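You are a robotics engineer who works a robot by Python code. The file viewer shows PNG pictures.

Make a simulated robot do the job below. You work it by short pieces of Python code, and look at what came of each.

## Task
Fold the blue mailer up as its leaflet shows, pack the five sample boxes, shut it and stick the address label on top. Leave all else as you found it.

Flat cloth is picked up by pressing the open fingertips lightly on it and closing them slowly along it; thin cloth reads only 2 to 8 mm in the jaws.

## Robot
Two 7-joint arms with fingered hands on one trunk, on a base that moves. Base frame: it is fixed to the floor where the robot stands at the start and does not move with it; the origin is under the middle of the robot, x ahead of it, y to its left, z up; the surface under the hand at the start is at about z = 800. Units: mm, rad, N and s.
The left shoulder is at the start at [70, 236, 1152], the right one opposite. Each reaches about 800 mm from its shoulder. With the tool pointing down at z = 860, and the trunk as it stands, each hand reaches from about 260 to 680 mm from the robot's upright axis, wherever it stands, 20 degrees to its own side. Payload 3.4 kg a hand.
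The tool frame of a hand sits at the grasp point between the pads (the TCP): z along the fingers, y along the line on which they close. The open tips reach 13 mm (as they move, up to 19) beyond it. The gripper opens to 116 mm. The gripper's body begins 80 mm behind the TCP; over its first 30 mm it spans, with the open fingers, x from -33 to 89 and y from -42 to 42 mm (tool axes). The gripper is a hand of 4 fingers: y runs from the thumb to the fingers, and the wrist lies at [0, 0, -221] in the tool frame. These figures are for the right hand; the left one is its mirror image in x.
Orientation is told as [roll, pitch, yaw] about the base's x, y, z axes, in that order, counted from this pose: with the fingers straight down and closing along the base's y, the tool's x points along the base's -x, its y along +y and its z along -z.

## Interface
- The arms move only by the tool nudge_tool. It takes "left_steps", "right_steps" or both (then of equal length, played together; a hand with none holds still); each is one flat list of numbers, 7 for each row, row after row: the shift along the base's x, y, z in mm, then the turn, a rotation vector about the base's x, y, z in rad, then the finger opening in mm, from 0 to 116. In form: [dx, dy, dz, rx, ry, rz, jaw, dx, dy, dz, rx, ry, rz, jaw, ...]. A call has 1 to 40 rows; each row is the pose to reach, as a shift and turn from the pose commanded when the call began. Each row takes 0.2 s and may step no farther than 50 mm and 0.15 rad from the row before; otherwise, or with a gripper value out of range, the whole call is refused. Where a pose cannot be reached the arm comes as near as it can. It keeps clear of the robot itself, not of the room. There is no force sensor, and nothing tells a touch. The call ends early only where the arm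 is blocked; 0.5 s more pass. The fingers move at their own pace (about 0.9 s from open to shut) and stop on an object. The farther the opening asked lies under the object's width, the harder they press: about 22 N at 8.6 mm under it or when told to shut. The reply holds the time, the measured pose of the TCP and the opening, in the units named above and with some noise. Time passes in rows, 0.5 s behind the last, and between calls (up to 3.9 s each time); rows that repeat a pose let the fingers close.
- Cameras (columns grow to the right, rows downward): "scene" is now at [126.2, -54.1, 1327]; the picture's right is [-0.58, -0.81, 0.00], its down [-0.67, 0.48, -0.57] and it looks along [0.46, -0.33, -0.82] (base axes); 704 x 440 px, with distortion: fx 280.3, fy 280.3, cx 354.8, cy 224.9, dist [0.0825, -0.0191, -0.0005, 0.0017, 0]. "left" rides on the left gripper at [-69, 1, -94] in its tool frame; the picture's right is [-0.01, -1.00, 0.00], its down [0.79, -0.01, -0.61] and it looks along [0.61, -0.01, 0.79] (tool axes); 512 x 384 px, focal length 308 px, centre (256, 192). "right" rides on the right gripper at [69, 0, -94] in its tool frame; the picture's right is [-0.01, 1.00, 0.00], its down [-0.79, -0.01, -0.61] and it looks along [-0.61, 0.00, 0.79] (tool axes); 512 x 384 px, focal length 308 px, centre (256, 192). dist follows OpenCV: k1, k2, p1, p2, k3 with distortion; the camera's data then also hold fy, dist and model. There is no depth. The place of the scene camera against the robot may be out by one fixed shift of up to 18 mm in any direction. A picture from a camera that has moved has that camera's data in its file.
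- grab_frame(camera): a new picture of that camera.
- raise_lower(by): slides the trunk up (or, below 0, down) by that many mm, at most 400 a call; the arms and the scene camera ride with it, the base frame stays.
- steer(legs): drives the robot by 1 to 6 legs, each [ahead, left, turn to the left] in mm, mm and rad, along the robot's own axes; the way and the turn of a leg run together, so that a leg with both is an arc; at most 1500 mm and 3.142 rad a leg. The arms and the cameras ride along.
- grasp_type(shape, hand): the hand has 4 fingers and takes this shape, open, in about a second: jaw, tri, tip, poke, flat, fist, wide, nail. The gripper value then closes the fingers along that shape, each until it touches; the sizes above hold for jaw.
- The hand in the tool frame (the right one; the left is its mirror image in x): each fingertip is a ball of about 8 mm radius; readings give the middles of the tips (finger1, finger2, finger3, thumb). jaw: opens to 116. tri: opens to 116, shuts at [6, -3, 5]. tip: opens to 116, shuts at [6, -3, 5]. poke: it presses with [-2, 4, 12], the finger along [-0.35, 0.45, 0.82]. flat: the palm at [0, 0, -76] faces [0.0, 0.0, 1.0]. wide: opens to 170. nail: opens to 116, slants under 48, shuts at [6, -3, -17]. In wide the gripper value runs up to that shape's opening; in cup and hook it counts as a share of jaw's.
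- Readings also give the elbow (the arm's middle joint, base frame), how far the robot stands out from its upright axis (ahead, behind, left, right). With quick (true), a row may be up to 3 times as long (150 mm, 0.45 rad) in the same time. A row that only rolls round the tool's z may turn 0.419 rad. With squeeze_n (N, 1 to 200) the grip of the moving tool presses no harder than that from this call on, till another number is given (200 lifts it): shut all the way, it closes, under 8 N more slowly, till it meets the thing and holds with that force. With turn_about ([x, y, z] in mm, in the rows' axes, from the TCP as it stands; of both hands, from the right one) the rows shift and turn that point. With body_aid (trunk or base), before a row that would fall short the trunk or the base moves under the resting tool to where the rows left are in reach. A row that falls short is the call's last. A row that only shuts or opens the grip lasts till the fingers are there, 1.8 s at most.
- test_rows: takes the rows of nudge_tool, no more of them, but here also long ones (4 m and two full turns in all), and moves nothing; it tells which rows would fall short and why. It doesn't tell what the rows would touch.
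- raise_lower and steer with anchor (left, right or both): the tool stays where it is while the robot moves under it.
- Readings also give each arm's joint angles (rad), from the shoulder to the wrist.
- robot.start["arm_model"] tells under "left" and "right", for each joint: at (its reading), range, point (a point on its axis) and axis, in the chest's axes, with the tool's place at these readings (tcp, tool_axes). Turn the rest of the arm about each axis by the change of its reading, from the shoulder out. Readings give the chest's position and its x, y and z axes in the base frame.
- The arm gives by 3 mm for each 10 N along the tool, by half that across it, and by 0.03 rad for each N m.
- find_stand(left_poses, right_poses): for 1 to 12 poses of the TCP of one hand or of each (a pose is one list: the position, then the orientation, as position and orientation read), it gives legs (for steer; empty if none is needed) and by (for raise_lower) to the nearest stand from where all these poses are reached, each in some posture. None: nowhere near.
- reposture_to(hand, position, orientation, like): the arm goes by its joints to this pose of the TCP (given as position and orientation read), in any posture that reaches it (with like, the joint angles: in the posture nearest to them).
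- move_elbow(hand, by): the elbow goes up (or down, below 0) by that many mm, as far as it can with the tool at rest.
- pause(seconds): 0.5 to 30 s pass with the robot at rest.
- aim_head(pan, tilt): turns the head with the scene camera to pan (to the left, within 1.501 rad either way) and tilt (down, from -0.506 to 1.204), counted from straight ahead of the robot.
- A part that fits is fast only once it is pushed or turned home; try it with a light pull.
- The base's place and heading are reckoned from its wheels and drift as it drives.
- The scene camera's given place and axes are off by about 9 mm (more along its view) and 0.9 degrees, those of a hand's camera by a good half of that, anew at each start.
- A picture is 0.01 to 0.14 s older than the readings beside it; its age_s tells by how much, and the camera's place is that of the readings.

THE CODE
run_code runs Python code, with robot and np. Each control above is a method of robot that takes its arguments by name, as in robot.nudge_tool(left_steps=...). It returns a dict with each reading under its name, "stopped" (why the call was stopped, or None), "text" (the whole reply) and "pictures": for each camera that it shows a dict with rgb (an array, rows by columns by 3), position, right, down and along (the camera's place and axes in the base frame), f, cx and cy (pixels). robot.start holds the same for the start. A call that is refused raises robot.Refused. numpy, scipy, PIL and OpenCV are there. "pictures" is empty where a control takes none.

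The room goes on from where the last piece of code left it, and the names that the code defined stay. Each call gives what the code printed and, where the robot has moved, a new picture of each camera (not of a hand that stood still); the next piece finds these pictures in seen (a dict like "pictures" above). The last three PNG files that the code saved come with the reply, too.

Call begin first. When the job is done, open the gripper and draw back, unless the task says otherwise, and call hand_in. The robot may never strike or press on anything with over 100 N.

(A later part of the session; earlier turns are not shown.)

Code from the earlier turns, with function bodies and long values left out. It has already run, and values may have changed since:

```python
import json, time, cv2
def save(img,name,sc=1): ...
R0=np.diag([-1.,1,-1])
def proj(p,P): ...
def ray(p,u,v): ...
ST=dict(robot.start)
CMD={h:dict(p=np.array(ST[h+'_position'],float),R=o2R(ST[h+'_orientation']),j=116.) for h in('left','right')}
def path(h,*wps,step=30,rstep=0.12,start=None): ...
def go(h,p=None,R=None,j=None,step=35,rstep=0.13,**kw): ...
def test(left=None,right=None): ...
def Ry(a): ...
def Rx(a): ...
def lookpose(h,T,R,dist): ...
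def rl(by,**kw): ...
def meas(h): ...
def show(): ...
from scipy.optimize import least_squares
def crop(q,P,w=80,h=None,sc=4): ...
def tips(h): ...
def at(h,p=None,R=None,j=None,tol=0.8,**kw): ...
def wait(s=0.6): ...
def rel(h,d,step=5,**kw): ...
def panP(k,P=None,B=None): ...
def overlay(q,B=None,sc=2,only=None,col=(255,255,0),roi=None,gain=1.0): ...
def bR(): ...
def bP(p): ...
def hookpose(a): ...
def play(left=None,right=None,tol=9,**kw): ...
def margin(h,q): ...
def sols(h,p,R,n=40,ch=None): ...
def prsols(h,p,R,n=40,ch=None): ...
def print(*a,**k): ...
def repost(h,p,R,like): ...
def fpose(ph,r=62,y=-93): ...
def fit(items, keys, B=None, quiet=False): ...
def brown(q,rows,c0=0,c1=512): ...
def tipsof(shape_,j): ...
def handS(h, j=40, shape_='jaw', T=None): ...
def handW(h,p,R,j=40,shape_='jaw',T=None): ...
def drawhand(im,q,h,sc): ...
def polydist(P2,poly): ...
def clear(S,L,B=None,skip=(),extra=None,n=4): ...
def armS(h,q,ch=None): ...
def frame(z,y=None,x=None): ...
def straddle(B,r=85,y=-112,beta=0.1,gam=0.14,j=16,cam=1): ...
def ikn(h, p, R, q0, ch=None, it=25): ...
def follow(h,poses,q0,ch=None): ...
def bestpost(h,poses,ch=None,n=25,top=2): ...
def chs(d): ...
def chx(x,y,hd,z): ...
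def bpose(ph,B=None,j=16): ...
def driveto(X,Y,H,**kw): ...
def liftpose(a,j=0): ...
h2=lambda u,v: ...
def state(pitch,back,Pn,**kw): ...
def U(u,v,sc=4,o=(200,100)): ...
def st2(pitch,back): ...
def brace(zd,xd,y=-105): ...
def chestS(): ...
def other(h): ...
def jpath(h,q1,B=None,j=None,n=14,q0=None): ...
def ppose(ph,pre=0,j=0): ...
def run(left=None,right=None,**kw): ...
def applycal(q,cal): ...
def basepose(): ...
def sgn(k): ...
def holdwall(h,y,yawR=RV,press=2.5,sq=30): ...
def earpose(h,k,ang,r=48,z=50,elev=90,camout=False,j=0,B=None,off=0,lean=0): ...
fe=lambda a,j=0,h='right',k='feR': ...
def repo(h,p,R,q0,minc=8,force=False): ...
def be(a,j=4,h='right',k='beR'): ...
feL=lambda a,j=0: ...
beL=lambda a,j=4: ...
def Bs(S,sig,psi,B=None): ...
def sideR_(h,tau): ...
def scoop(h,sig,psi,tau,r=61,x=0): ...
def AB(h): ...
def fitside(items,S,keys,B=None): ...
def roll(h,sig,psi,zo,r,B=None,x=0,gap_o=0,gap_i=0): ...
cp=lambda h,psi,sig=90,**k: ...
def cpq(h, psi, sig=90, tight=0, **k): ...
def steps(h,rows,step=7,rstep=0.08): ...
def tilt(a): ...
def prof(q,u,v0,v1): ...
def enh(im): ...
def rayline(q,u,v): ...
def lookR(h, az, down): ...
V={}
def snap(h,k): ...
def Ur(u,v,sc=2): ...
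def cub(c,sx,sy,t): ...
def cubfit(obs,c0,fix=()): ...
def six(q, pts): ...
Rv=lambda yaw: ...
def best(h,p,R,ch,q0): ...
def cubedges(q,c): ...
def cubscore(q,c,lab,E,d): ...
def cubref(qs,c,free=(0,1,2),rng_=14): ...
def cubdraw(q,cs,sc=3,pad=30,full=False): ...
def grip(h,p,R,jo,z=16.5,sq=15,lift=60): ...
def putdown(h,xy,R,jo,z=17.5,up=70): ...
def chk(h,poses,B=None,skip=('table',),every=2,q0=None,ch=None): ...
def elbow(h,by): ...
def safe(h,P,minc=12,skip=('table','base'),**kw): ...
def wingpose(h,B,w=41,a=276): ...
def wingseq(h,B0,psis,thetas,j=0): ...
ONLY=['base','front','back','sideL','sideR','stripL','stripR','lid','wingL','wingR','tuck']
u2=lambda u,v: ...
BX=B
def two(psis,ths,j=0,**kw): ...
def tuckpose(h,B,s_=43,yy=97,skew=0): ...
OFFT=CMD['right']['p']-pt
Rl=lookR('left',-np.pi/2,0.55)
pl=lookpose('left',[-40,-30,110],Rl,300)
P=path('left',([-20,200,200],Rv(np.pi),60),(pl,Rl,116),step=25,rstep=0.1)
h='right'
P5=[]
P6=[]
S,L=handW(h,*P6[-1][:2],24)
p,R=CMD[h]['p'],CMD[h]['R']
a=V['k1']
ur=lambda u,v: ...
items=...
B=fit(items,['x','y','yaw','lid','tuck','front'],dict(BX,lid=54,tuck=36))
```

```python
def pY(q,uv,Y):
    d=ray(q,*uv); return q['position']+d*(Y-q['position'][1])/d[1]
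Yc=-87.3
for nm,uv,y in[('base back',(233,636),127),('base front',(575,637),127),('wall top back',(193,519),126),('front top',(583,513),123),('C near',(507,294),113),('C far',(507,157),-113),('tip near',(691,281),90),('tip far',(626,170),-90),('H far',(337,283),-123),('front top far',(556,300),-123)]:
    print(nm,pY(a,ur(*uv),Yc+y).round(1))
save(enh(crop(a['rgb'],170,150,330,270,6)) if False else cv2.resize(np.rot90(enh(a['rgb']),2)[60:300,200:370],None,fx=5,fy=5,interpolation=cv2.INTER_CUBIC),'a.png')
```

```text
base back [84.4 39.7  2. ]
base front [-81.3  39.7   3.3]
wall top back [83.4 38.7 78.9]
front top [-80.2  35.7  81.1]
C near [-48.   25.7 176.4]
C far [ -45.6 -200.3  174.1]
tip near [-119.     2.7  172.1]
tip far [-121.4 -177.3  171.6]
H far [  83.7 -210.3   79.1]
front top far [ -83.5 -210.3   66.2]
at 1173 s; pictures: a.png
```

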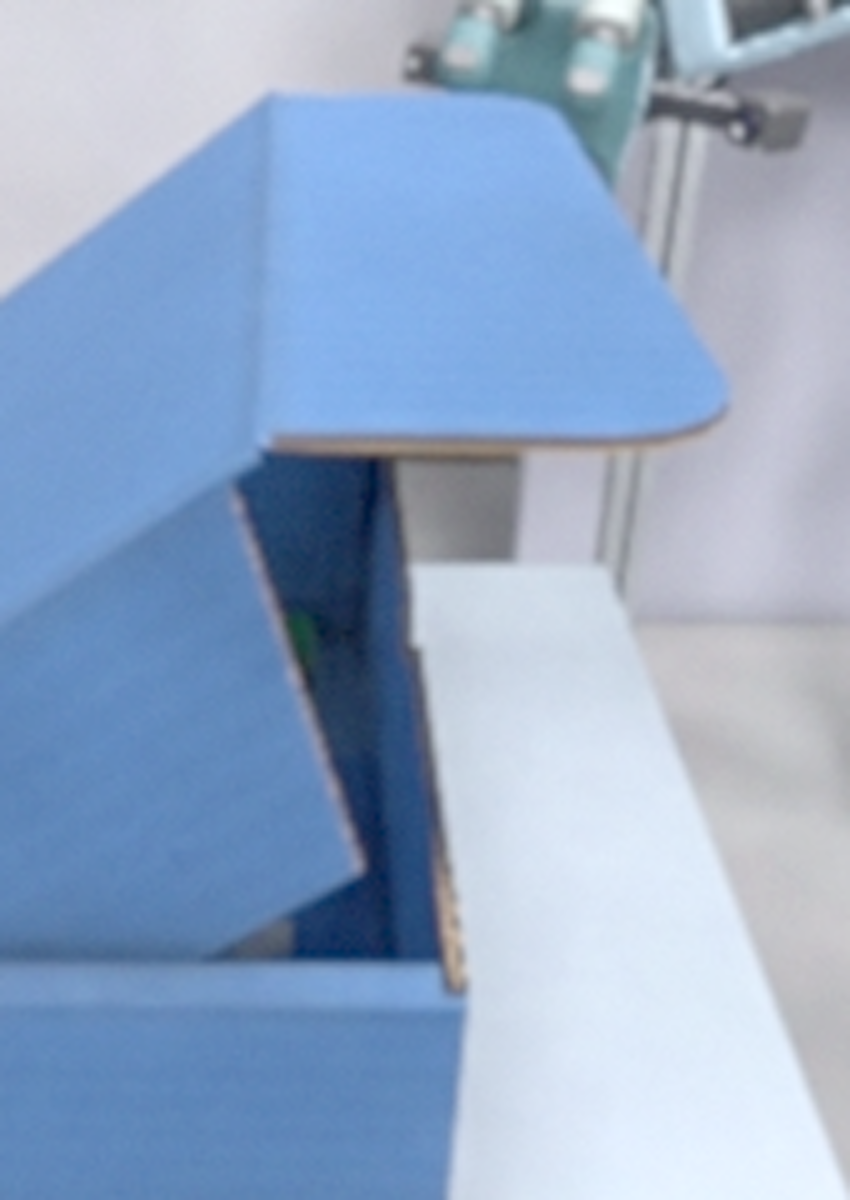

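```python
BX.update(x=1.5,lid=54.3,tuck=36,wingL=90,wingR=90,front=90)
Hh=np.array([83.,Yc,79.7]); LL=160.3
Rt=Ry(-np.radians(38))@R0
def pushpose(th,ph,s0=57,a0=90.3,gap=0,R=Rt):
    t=np.radians(th); al=np.radians(th+ph); s_=s0-8*(al-np.radians(a0))
    C=Hh+LL*np.array([-np.sin(t),0,np.cos(t)]); d=np.array([-np.sin(al),0,np.cos(al)]); n=np.array([np.cos(al),0,np.sin(al)])
    ball=C+s_*d+(9.3+gap)*n
    return ball+19*R[:,0]-5*R[:,2]
h='right'; p0=pushpose(54.3,36,gap=18); print(p0.round(1))
P=path(h,([-110,-320,200],None,None),([-110,-260,260],Rt,70),(p0+[0,0,45],None,None),(p0,None,None),step=25,rstep=0.1)
KEY=[(54.3,36),(56,70),(58,100),(60,107),(69,106)]
def seq(K,n=6): return [(a[0]+(b[0]-a[0])*f,a[1]+(b[1]-a[1])*f) for a,b in zip(K[:-1],K[1:]) for f in np.linspace(0,1,n+1)[1:]]
Pp=[(pushpose(*k),Rt,70) for k in seq(KEY)]
print(chk(h,P,every=1)); m,Q=follow(h,P+Pp,ST['right_joint angles']); print(m,Q[[len(P)-1,-1]].round(2)); print(test(right=(P+Pp)[1::2])[:250])
for k in KEY:
    B=dict(BX,lid=k[0],tuck=k[1]); S,L=handW(h,pushpose(*k),Rt,70); print(k,pushpose(*k).round(),clear(S,L,B,n=3))
```

```text
[-122.4  -87.3  192.5]
(-0.52, [((8.8, 'tuck', 'tip3'), 28), ((8.8, 'tuck', 'tip3'), 28)])
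-0.5226278246529065 [[ 1.29  0.26 -1.79  2.27  0.57 -1.82  0.42]
 [ 1.3   0.18 -2.1   2.    0.46 -1.52  0.56]]
right hand would fall short: row 7, 8, 9, 10, 11, 12, 13, 14, 15, 16, 17, 18, 19, 20, 21, 22, 23, 24, 25, 26 (row 7: joint 4 at its end (1 is at the shoulder); short by 9.0 mm and 0.157 rad; another posture of the arm reaches the last pose; with body
(54.3, 36) [-122.  -87.  174.] [(-1.8, 'tuck', 'tip1'), (51.1, 'lid', 'tip2'), (87.2, 'front', 'tip3')]
(56, 70) [-115.  -87.  139.] [(0.2, 'tuck', 'tip2'), (46.6, 'lid', 'tip2'), (55.1, 'front', 'tip3')]
(58, 100) [-97. -87. 116.] [(1.7, 'tuck', 'tip2'), (26.9, 'front', 'tip3'), (38.7, 'lid', 'dist2')]
(60, 107) [-93. -87. 109.] [(2.0, 'tuck', 'tip2'), (19.4, 'front', 'tip3'), (34.7, 'lid', 'dist2')]
(69, 106) [-98. -87.  85.] [(2.1, 'tuck', 'tip2'), (5.1, 'front', 'tip1'), (30.7, 'lid', 'dist2')]
at 1173 s; pictures: scene
```

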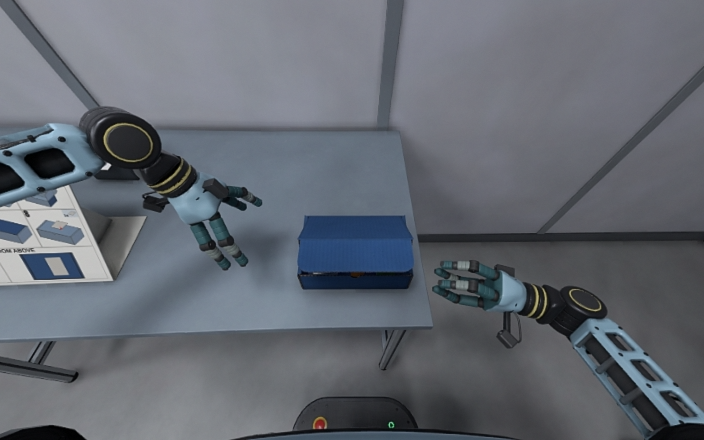

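```python
P=path(h,([-60,-320,180],None,None),([20,-330,200],Rv(0.6),70),step=25,rstep=0.1); print(chk(h,P)); run(right=P)
rl(70,anchor='left'); show()
P=path(h,([0,-100,265],Rv(0),70),([-50,Yc,250],Ry(-0.3)@R0,None),(p0+[15,0,22],Rt,None),(p0,None,None),step=25,rstep=0.1)
print(chk(h,P,every=1)); m,Q=follow(h,P+Pp,ST['right_joint angles']); print(m,Q[[len(P)-1,-1]].round(2)); print(test(right=(P+Pp)[1::2])[:250])
```

```text
(0.29, [((60.7, 'tuck', 'tip0'), 0), ((86.4, 'lid', 'tip1'), 21)])
left p [-43.5 128.6 202.3] o [0.001 0.363 1.571] w 116.2 jaw err [0. 0. 0.] [0. 0. 0.] q [1.358, 1.168, -1.73, 1.894, 1.676, -1.028, -2.508] elb [-274.  384.  506.]
right p [  20.5 -326.9  270.6] o [0.002 0.002 0.595] w 68.5 jaw err [0. 0. 0.] [0. 0. 0.] q [0.901, 0.771, -0.838, 1.717, 1.133, -1.84, -1.454] elb [-224. -502.  425.]
t 1179.8 base [-206.8, -486.3, -0.255] chest [-468.  -91.  540.]
(0.2, [((7.5, 'tuck', 'tip3'), 17), ((8.8, 'tuck', 'tip3'), 18)])
0.2018560461346326 [[ 1.37  0.17 -2.06  2.15  0.54 -1.63  0.61]
 [ 1.06  0.2  -2.08  1.8   0.25 -1.45  0.49]]
every row is in reach
right fingertips at the last pose, as now bent (base frame): [[155.0, -537.0, 874.0], [184.0, -544.0, 898.0], [162.0, -627.0, 898.0], [134.0, -620.0, 875.0]]
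at 1180 s; pictures: scene, right
```

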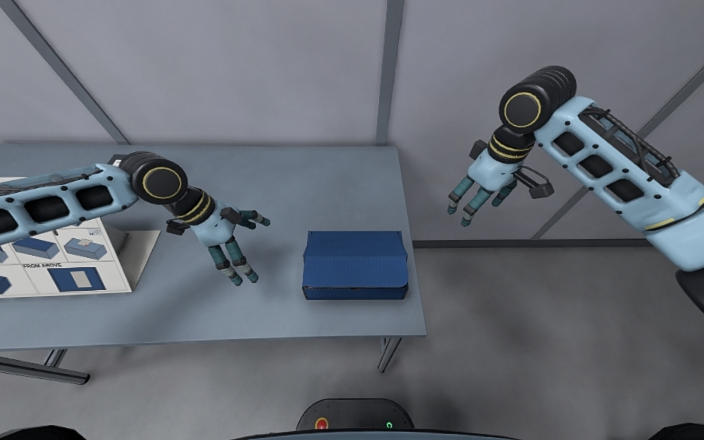

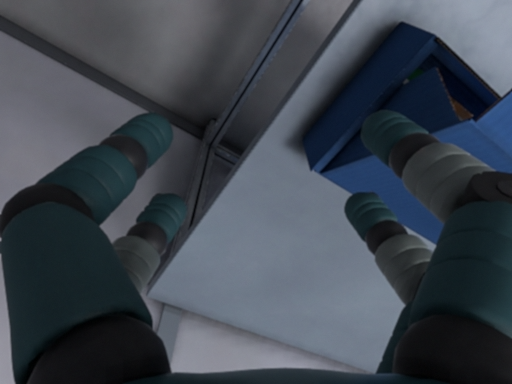

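```python
run(right=P); at(h,p0,Rt); OFFP=CMD[h]['p']-p0; print(OFFP, np.round(tips(h),1).tolist())
def side(name='a.png',B=None):
    snap('left','k1'); q=V['k1']
    im=overlay(q,B,4,only=['base','front','lid','tuck'],gain=1.5,roi=(140,60,440,330)) if B else cv2.resize(enh(q['rgb'])[60:330,140:440],None,fx=4,fy=4,interpolation=cv2.INTER_CUBIC)
    save(np.rot90(im,2).copy(),name)
side('b.png')
run(right=path(h,(pushpose(54.3,36)+OFFP,None,None),step=5)+[(pushpose(*k)+OFFP,Rt,70) for k in seq(KEY[:2],9)])
side('a.png',dict(BX,lid=56,tuck=70)); show()
```

```text
[0. 0. 0.] [[-134.8, -44.5, 175.2], [-105.1, -45.0, 199.4], [-104.8, -131.5, 198.7], [-134.4, -132.0, 176.2]]
left p [-42.1 130.8 203.7] o [0.001 0.363 1.571] w 116.2 jaw err [1.4 2.1 1.4] [0. 0. 0.] q [1.356, 1.164, -1.73, 1.89, 1.676, -1.028, -2.508] elb [-273.  386.  508.]
right p [-117.   -87.8  136. ] o [-0.006 -0.665  0.003] w 68.5 jaw err [-1.5 -0.5 -2.5] [-0.005 -0.002 -0.001] q [0.822, 0.323, -1.789, 1.997, 0.086, -1.653, 0.215] elb [-209. -386.  354.]
t 1190.1 base [-206.8, -486.3, -0.255] chest [-469.  -89.  542.]
at 1190 s; pictures: scene, right, b.png, a.png
```

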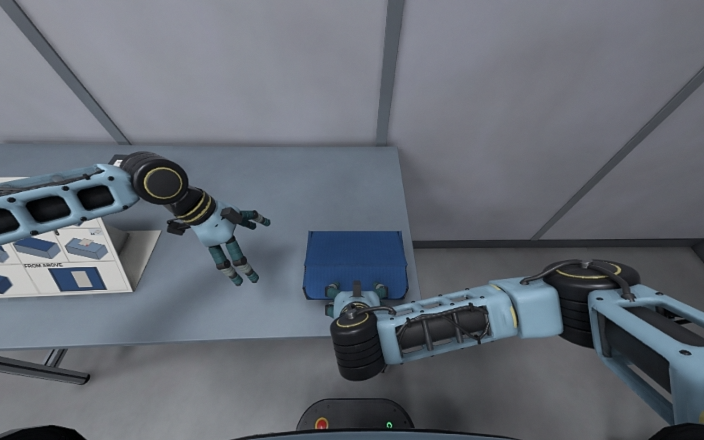

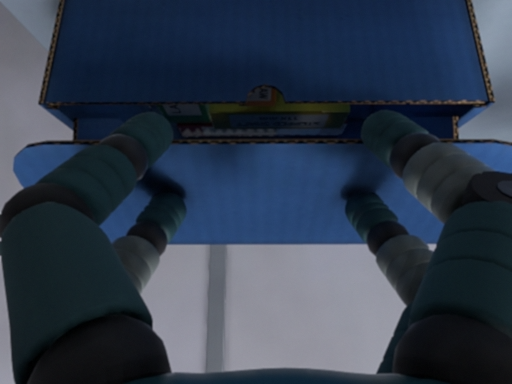

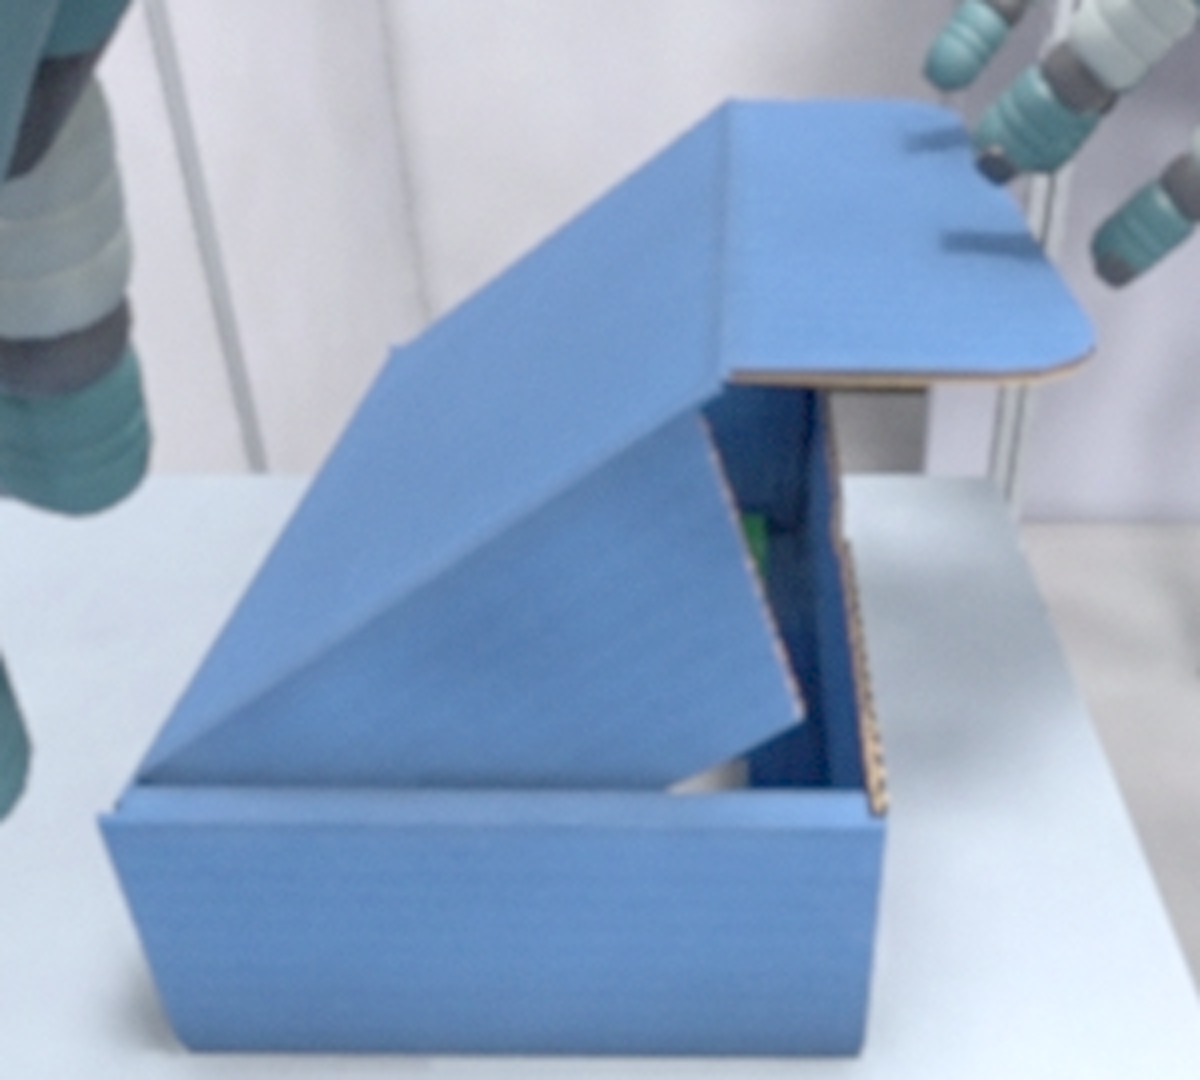

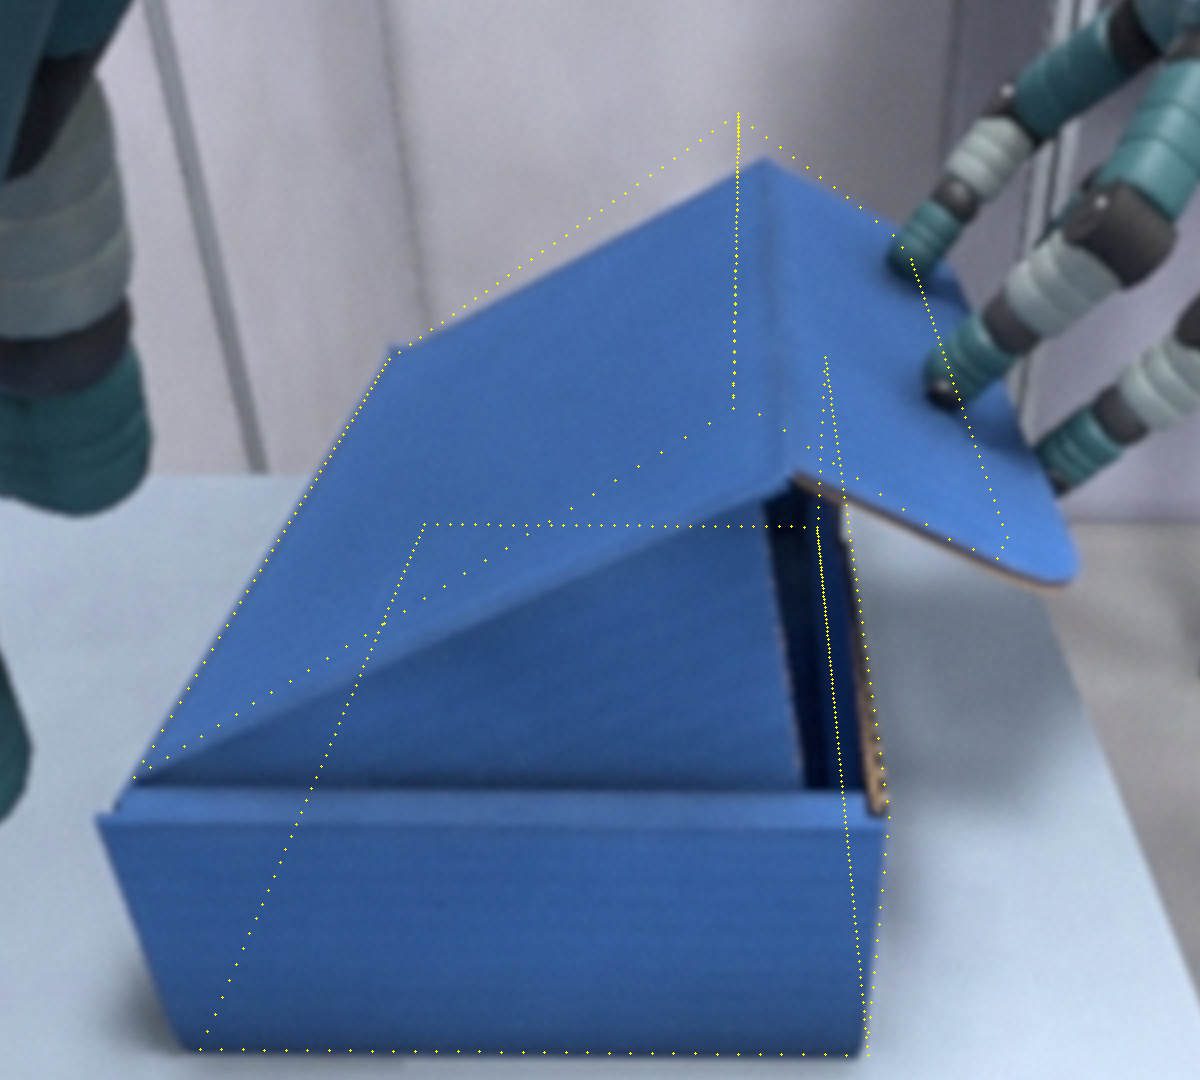

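```python
def us(u,v): return np.array([440-(u+0.5)/4-0.5,330-(v+0.5)/4-0.5])
def sidemeas(Cn,Tn,base=(188,1050)):
    q=V['k1']; C=pY(q,us(*Cn),Yc+111); T=pY(q,us(*Tn),Yc+90); b=pY(q,us(*base),Yc+127); H=Hh+[b[0]-84.4,0,0]
    th=np.degrees(np.arctan2(H[0]-C[0],C[2]-H[2])); al=np.degrees(np.arctan2(C[0]-T[0],T[2]-C[2]))%360
    print('base',b.round(1),'C',C.round(1),'T',T.round(1),'lid %.1f tuck %.1f'%(th,al-th),'len',np.hypot(*(C-H)[[0,2]]).round(1),np.hypot(*(C-T)[[0,2]]).round(1)); return C,T,th,al-th
C,T,th,ph=sidemeas((795,480),(1080,566))
tp=np.array(tips('right')); d=(T-C)*[1,0,1]; d/=np.linalg.norm(d); n=np.array([d[2],0,-d[0]]); print(d,n,((tp-C)@d).round(1),((tp-C)@n).round(1))
def cpose(th,ph,rho,s_=None):
    t=np.radians(th); al=np.radians(th+ph); r=np.radians(rho); R=Ry(-(al-np.pi/2+r))@R0
    if s_ is None: s_=73-(29.5-7.8*np.sin(r))/np.cos(r)
    C=Hh+LL*np.array([-np.sin(t),0,np.cos(t)]); d=np.array([-np.sin(al),0,np.cos(al)]); n=np.array([np.cos(al),0,np.sin(al)])
    return C+s_*d+9.3*n+19*R[:,0]-5*R[:,2],R,70
def seq3(K,n=6): return [tuple(np.array(a)+(np.array(b)-a)*f) for a,b in zip(K[:-1],K[1:]) for f in np.linspace(0,1,n+1)[1:]]
K3=[(th,ph,128-th-ph),(th-1,ph,28),(58,65,28),(53,82,26),(50,104,20)]
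print(cpose(*K3[0])[0],CMD['right']['p'],meas('right')[0])
Pc=[cpose(*k) for k in seq3(K3)]; m,Q=follow(h,Pc,ST['right_joint angles']); print(m,Q[-1].round(2)); print(test(right=Pc)[:200])
S,L=handW(h,*Pc[-1]); A,LA=armS(h,Q[-1]); print(clear(np.r_[S,A],np.r_[L,LA],dict(BX,lid=50,tuck=104),skip=('tuck',),n=3))
```

```text
base [85.6 39.7  3.5] C [-58.4  23.7 153.8] T [-122.2    2.7  121.3] lid 62.5 tuck 54.5 len 160.6 71.6
[-0.891 -0.    -0.454] [-0.454  0.     0.891] [78.2 40.5 40.8 77.5] [ 2.8  9.3 10.1  3.6]
[-121.111  -87.3    133.981] [-115.493  -87.3    138.531] [-117.018  -87.837  136.   ]
0.30093991527978625 [ 0.4   0.23 -1.73  1.46 -1.08 -1.55  0.38]
every row is in reach
right fingertips at the last pose, as now bent (base frame): [[192.0, -547.0, 907.0], [196.0, -548.0, 944.0], [173.0, -631.0, 945.0], [169.0, -630.0, 908.0]]
[(21.2, 'front', 'tip0'), (38.7, 'lid', 'tip2'), (45.8, 'table', 'cam')]
at 1190 s; pictures: scene
```

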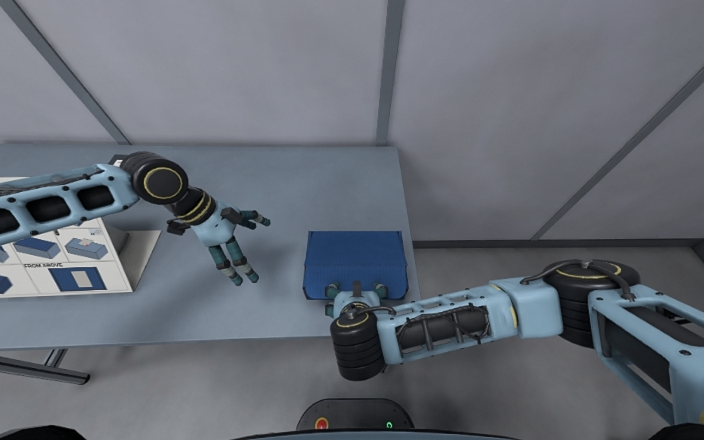

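```python
K3=[(th,ph,11),(th,ph-1,28),(58,65,28),(54,80,27)]
run(right=path(h,cpose(*K3[0]),step=3)+[cpose(*k) for k in seq3(K3[:2],6)]); side('b.png')
run(right=[cpose(*k) for k in seq3(K3[1:],6)]); side('a.png',dict(BX,lid=54,tuck=80)); show()
```

```text
left p [-42.3 130.8 203.7] o [0.001 0.363 1.571] w 116.2 jaw err [1.2 2.2 1.4] [0. 0. 0.] q [1.358, 1.164, -1.73, 1.888, 1.677, -1.03, -2.508] elb [-272.  385.  508.]
right p [-97.4 -88.9 132. ] o [-0.014 -1.246  0.018] w 69.0 jaw err [-1.8 -1.6 -1.8] [-0.004 -0.007  0.005] q [0.766, 0.183, -2.096, 1.714, -0.517, -1.784, 0.471] elb [-221. -353.  336.]
t 1196.7 base [-206.8, -486.3, -0.255] chest [-470.  -89.  540.]
at 1197 s; pictures: scene, right, b.png, a.png
```

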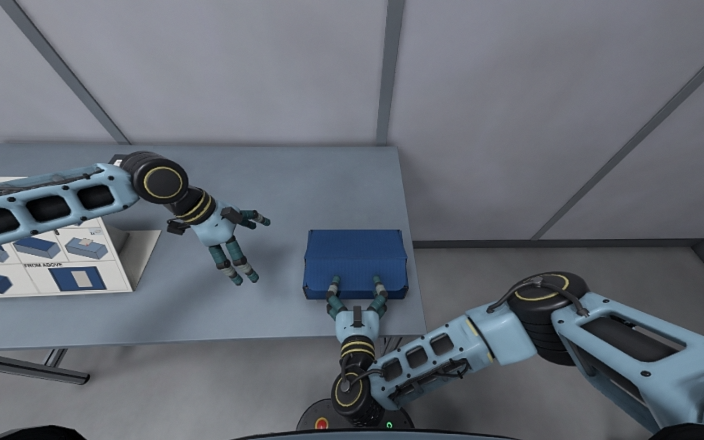

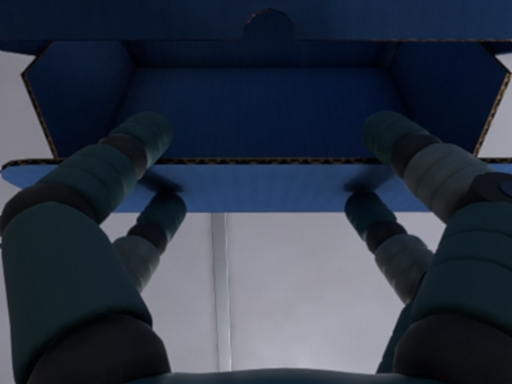

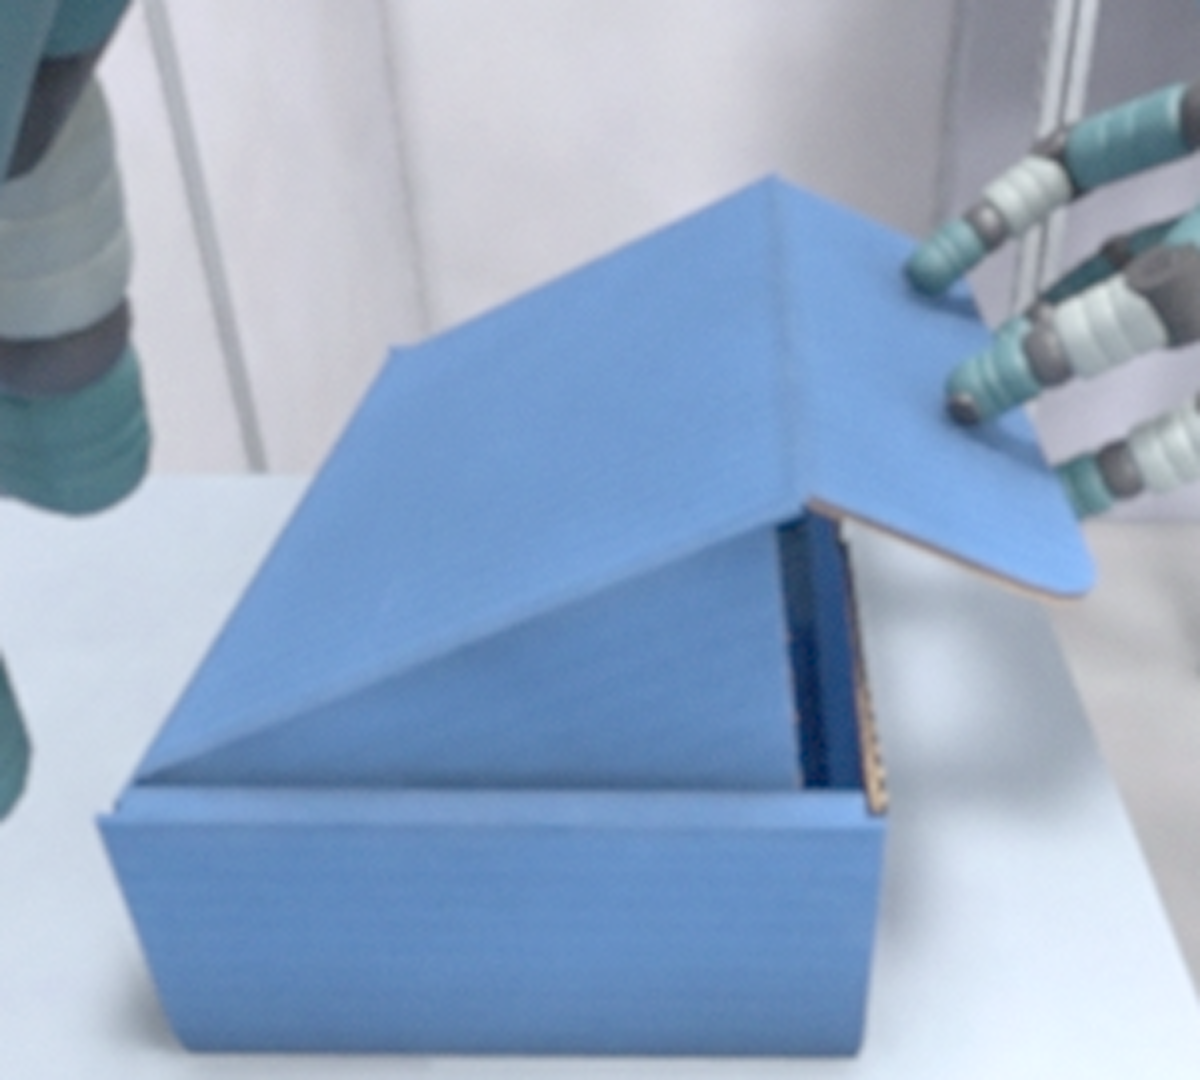

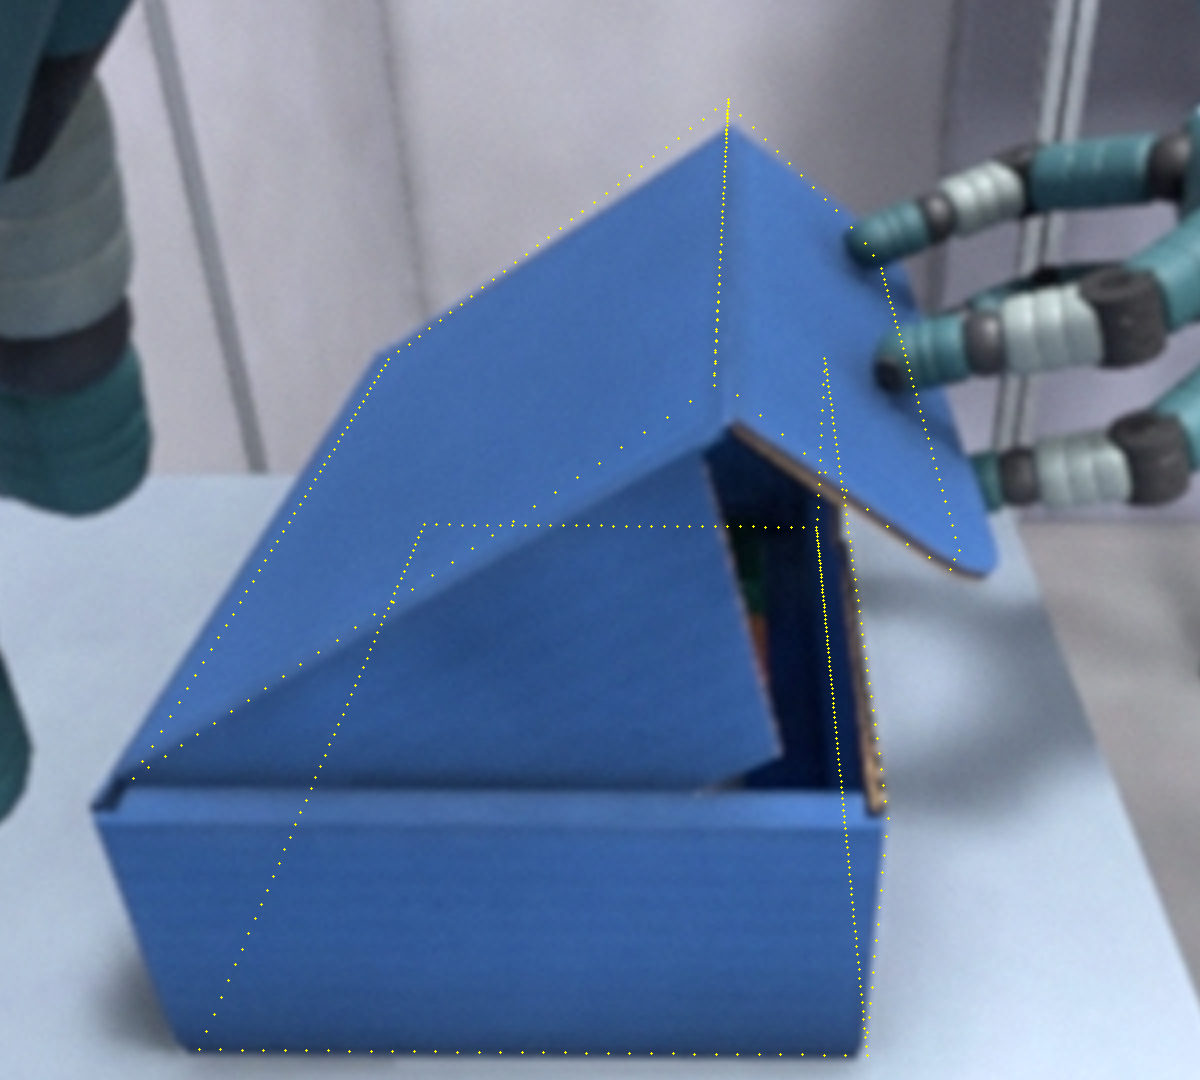

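```python
sidemeas((733,426),(997,556))
run(right=[cpose(*k) for k in seq3([(54,80,27),(56,58,28)],5)]); side('a.png',dict(BX,lid=56,tuck=58))
Bm=dict(BX,lid=51,tuck=80); out=[]
for yaw in(np.pi/2,np.pi,1.5*np.pi,2*np.pi):
  for ax in(0,20,35):
    for ay in(0,10,18):
        R=Rx(-np.radians(ax))@Ry(-np.radians(ay))@Rv(yaw); j=116 if abs(np.cos(yaw))<0.5 else 10
        p=np.array([200,Yc+25,70.]); S,L=handW('left',p,R,j); tp=S[np.char.startswith(L,'tip')]; k=tp[:,0]<tp[:,0].min()+8; p[2]+=62-tp[k,2].min()
        for it in range(25):
            S,L=handW('left',p,R,j); c=clear(S,L,Bm,n=3); p[0]-=c[0][0]*0.8
        k=~(np.char.startswith(L,'tip')|np.char.startswith(L,'dist')); c2=clear(S[k],L[k],Bm,n=1)[0]
        P=path('left',(p+[10,60,120],Rv(yaw) if yaw<4 else Rv(np.pi+0.8),j),(p+[10,20,60],R,None),(p,R,None)); m,Q=follow('left',P,ST['left_joint angles'])
        out.append((round(m,2),round(yaw,2),ax,ay,p.round(),c[0],c2,Q[-1].round(1).tolist()))
for o in sorted(out,key=lambda o:-o[0])[:10]: print(o)
```

```text
base [85.3 39.7  3.6] C [-46.8  23.7 165.2] T [-104.1    2.7  123.8] lid 56.8 tuck 69.0 len 156.2 70.7
(np.float64(0.47), 3.14, 20, 10, array([117., -62.,  74.]), (0.0, 'back', 'dist3'), (0.6, 'lid', 'cam'), [1.1, 0.1, -1.6, 0.7, 1.6, -0.8, -1.1])
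(np.float64(0.43), 6.28, 20, 18, array([121., -62.,  76.]), (0.0, 'back', 'dist1'), (0.3, 'back', 'prox1'), [1.1, 0.2, -1.7, 0.9, 1.4, -0.7, 2.4])
(np.float64(0.39), 3.14, 35, 10, array([127., -62.,  76.]), (0.0, 'lid', 'cam'), (0.0, 'lid', 'cam'), [1.0, 0.1, -1.4, 0.5, 1.9, -0.8, -1.5])
(np.float64(0.39), 6.28, 20, 10, array([117., -62.,  74.]), (0.0, 'back', 'dist1'), (1.9, 'back', 'prox1'), [1.1, 0.1, -1.6, 0.7, 1.6, -0.8, 2.1])
(np.float64(0.38), 6.28, 0, 18, array([118., -62.,  73.]), (0.0, 'back', 'dist1'), (7.9, 'lid', 'prox1'), [1.1, -0.0, -1.8, 0.7, 1.1, -0.9, 2.5])
(np.float64(-0.01), 3.14, 0, 10, array([116., -62.,  70.]), (0.0, 'back', 'dist3'), (0.6, 'lid', 'cam'), [1.1, -0.3, -1.8, 0.1, 1.5, -1.0, -1.1])
(np.float64(-0.01), 6.28, 0, 10, array([116., -62.,  70.]), (0.0, 'back', 'dist1'), (10.6, 'lid', 'prox1'), [1.1, -0.3, -1.7, 0.1, 1.4, -1.0, 2.1])
(np.float64(-0.03), 3.14, 0, 18, array([140., -62.,  73.]), (0.0, 'lid', 'cam'), (0.0, 'lid', 'cam'), [1.1, -0.2, -1.8, 0.3, 1.4, -0.9, -0.9])
(np.float64(-0.03), 3.14, 20, 18, array([141., -62.,  76.]), (0.0, 'lid', 'cam'), (0.0, 'lid', 'cam'), [1.1, 0.1, -1.7, 0.7, 1.5, -0.6, -0.9])
(np.float64(-0.06), 6.28, 35, 10, array([121., -62.,  76.]), (0.0, 'back', 'prox1'), (0.0, 'back', 'prox1'), [1.0, 0.1, -1.4, 0.6, 1.8, -0.8, 1.7])
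at 1199 s; pictures: scene, right, a.png
```

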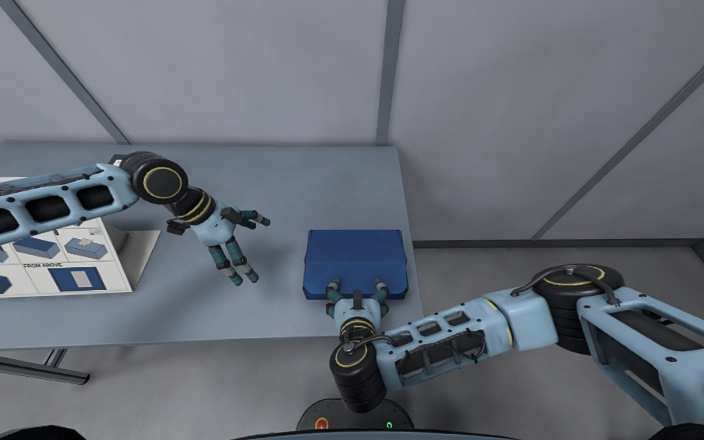

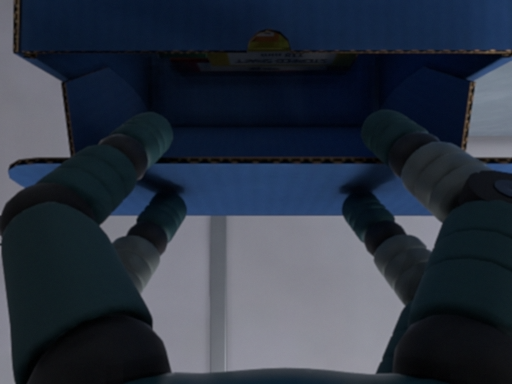

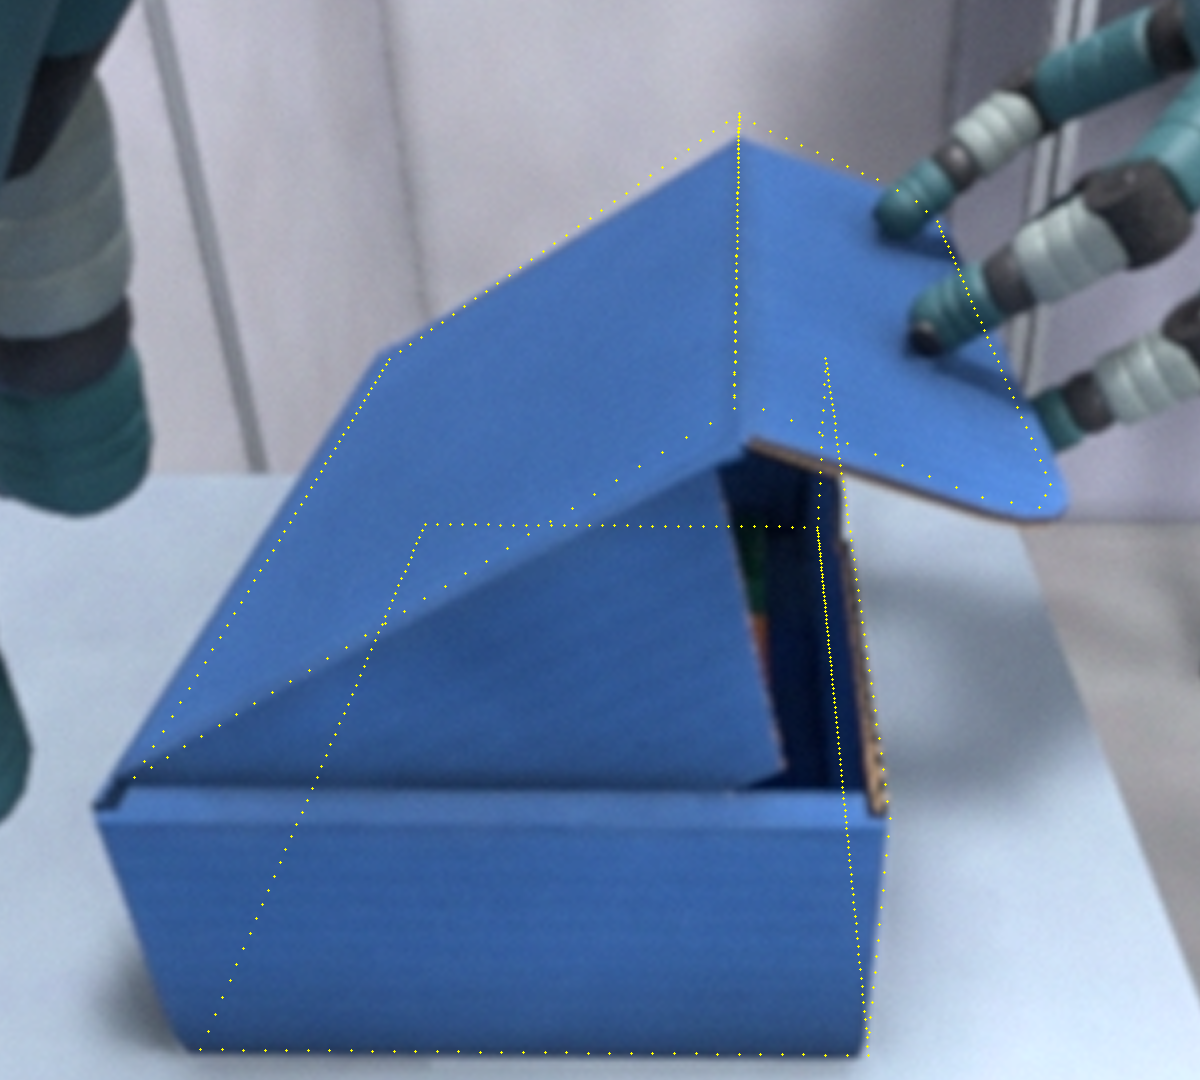

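```python
BX.update(lid=58,tuck=55,back=86)
Rb=Rx(-np.radians(10))@Ry(-np.radians(15))@Rv(0); pb=np.array([117,Yc+20,73.])
S,L=handW('left',pb,Rb,10); print(clear(S,L,dict(BX,back=90,lid=51),n=4))
P=path('left',([30,170,210],Rv(2.4),40),([60,170,210],Rv(np.pi+0.8),10),([70,150,200],Rv(2*np.pi-0.6),10),(pb+[18,70,90],Rb,None),(pb+[18,0,50],None,None),(pb+[16,0,0],None,None),step=25,rstep=0.12)
safe('left',P,minc=8); at('left',pb+[16,0,0],Rb); show()
snap('left','k1'); save(np.rot90(overlay(V['k1'],BX,2,only=ONLY,gain=1.5),2).copy(),'a.png')
```

```text
[(-0.1, 'back', 'dist1'), (-0.1, 'lid', 'dist1'), (37.8, 'wingL', 'prox1'), (42.6, 'innerL', 'prox1')]
clear 0.36 ((9.7, 'back', 'dist1'), 49)
left hand would fall short: row 14, 15, 16, 17, 18, 19, 20, 21, 22, 23, 24, 25, 26 (row 14: joint 7 at its end (1 is at the shoulder); short by 2.0 mm and 2.88 rad; another posture of the arm reaches the last pose; with body_aid the robot looks for a place from which the rows are in reach)
left fingertips at the last pose, as now bent (base frame): [[421.0, -563.0, 862.0], [385.0, -555.0, 852.0], 
Traceback (most recent call last):
  File "code178", line 5, in <module>
    safe('left',P,minc=8); at('left',pb+[16,0,0],Rb); show()
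    ~~~~^^^^^^^^^^^^^^^^^
  File "code144", line 5, in safe
    print('clear',c[0],c[1][0]); return run(**{h:P},**kw)
                                        ~~~^^^^^^^^^^^^^^
  File "code65", line 6, in run
    if not t.startswith('every'): print(t[:400]); raise RuntimeError('not in reach')
                                                  ^^^^^^^^^^^^^^^^^^^^^^^^^^^^^^^^^^
RuntimeError: not in reach
at 1199 s; pictures: scene
```

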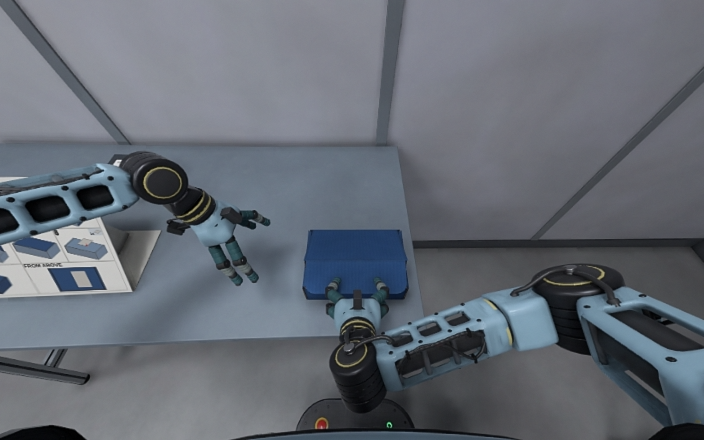

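```python
safe('left',path('left',([30,170,210],Rv(2.4),40),([60,170,210],Rv(np.pi+0.8),10),step=25,rstep=0.12))
P=path('left',([70,150,200],Rv(2*np.pi-0.6),10),(pb+[18,70,90],Rb,None),(pb+[18,0,50],None,None),(pb+[16,0,0],None,None),step=25,rstep=0.12)
safe('left',P,minc=8); at('left',pb+[16,0,0],Rb); show()
snap('left','k1'); save(np.rot90(overlay(V['k1'],BX,2,only=ONLY,gain=1.5),2).copy(),'a.png')
```

```text
clear 0.64 ((81.4, 'lid', 'tip1'), 2)
clear 0.37 ((9.7, 'back', 'dist1'), 28)
left p [132.8 -68.6  73.4] o [-0.179 -0.257  0.045] w 11.1 jaw err [-0.2 -1.3  0.4] [ 0.001  0.001 -0.001] q [1.107, 0.014, -1.658, 0.628, 1.311, -0.836, 2.297] elb [-158.  121.  417.]
right p [-110.5  -90.   145.2] o [-0.007 -0.908  0.006] w 69.8 jaw err [-1.3 -2.7 -3. ] [-0.004 -0.     0.   ] q [0.813, 0.283, -1.918, 1.965, -0.187, -1.731, 0.307] elb [-212. -381.  349.]
t 1211.9 base [-206.8, -486.3, -0.255] chest [-467.  -91.  540.]
at 1212 s; pictures: scene, left, a.png
```

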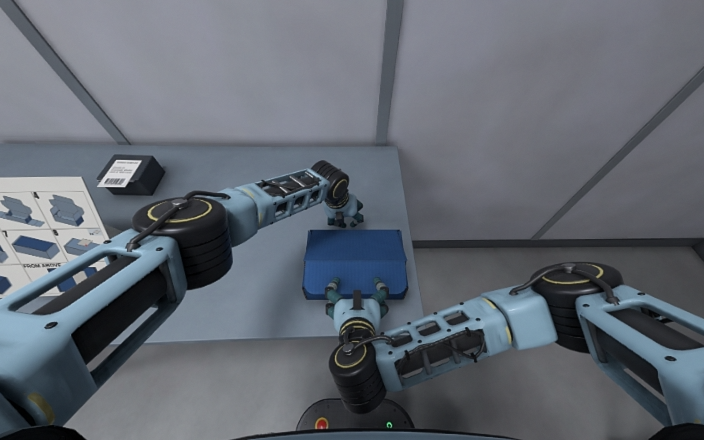

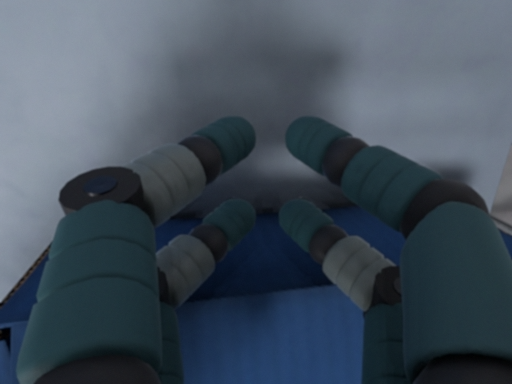

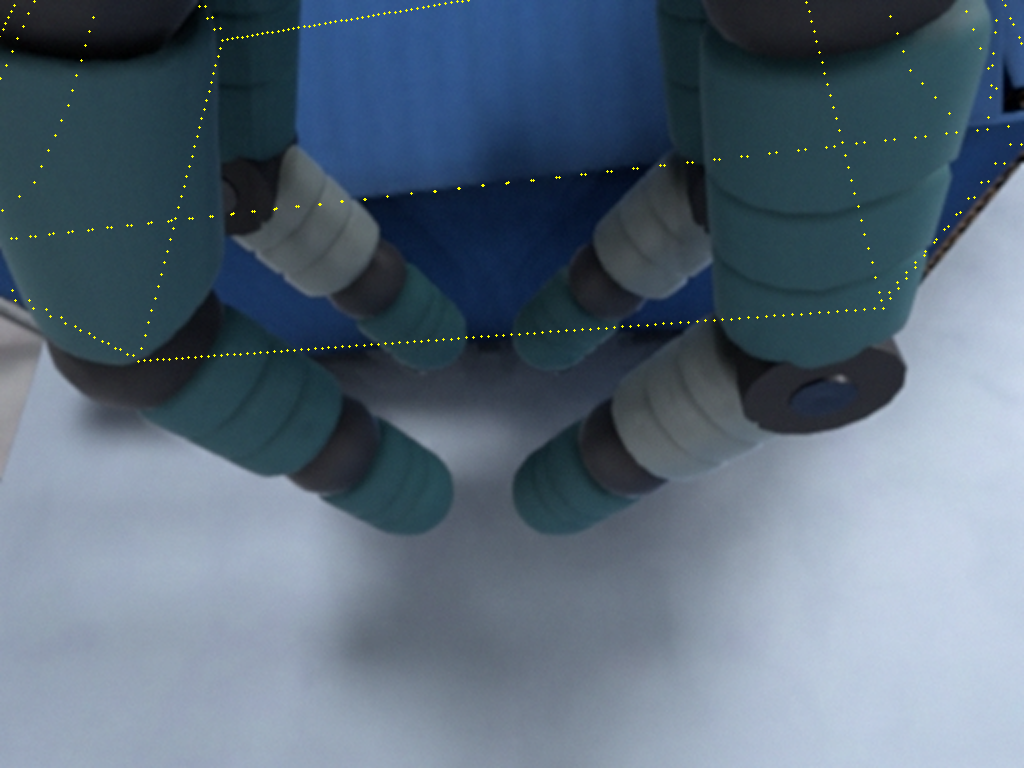

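```python
rel('left',[-16.5,0,0],step=3); print(meas('left')[0].round(1))
def rowsolve(q,vt,vh,x0=(55,80),u=265):
    def f(x):
        t,al=np.radians(x[0]),np.radians(x[0]+x[1]); C=Hh+LL*np.array([-np.sin(t),0,np.cos(t)]); d=np.array([-np.sin(al),0,np.cos(al)]); n=np.array([np.cos(al),0,np.sin(al)])
        return [proj(q,C+72*d)[1]-vt, proj(q,C+1.5*n-1.0*d)[1]-vh]
    r=least_squares(f,x0); return r.x.round(1)
run(right=[cpose(*k) for k in seq3([(56,58,28),(54,80,27)],6)]); show()
snap('right','k2'); snap('left','k1'); save(enh(V['k2']['rgb']),'a.png',2); save(np.rot90(overlay(V['k1'],dict(BX,back=90),2,only=['base','back'],gain=1.5),2).copy(),'b.png')
```

```text
[117.8 -66.9  72.7]
left p [117.4 -66.9  72.8] o [-0.18  -0.256  0.041] w 11.2 jaw err [ 0.9  0.4 -0.2] [ 0.     0.002 -0.005] q [1.114, 0.098, -1.686, 0.803, 1.248, -0.841, 2.416] elb [-157.  147.  418.]
right p [-97.7 -89.3 133.8] o [-0.003 -1.244  0.009] w 70.8 jaw err [-2.1 -2.  -0. ] [-0.001 -0.005  0.006] q [0.754, 0.19, -2.084, 1.719, -0.531, -1.782, 0.461] elb [-223. -354.  331.]
t 1216.1 base [-206.8, -486.3, -0.255] chest [-468.  -91.  540.]
at 1217 s; pictures: scene, right, left, a.png, b.png
```

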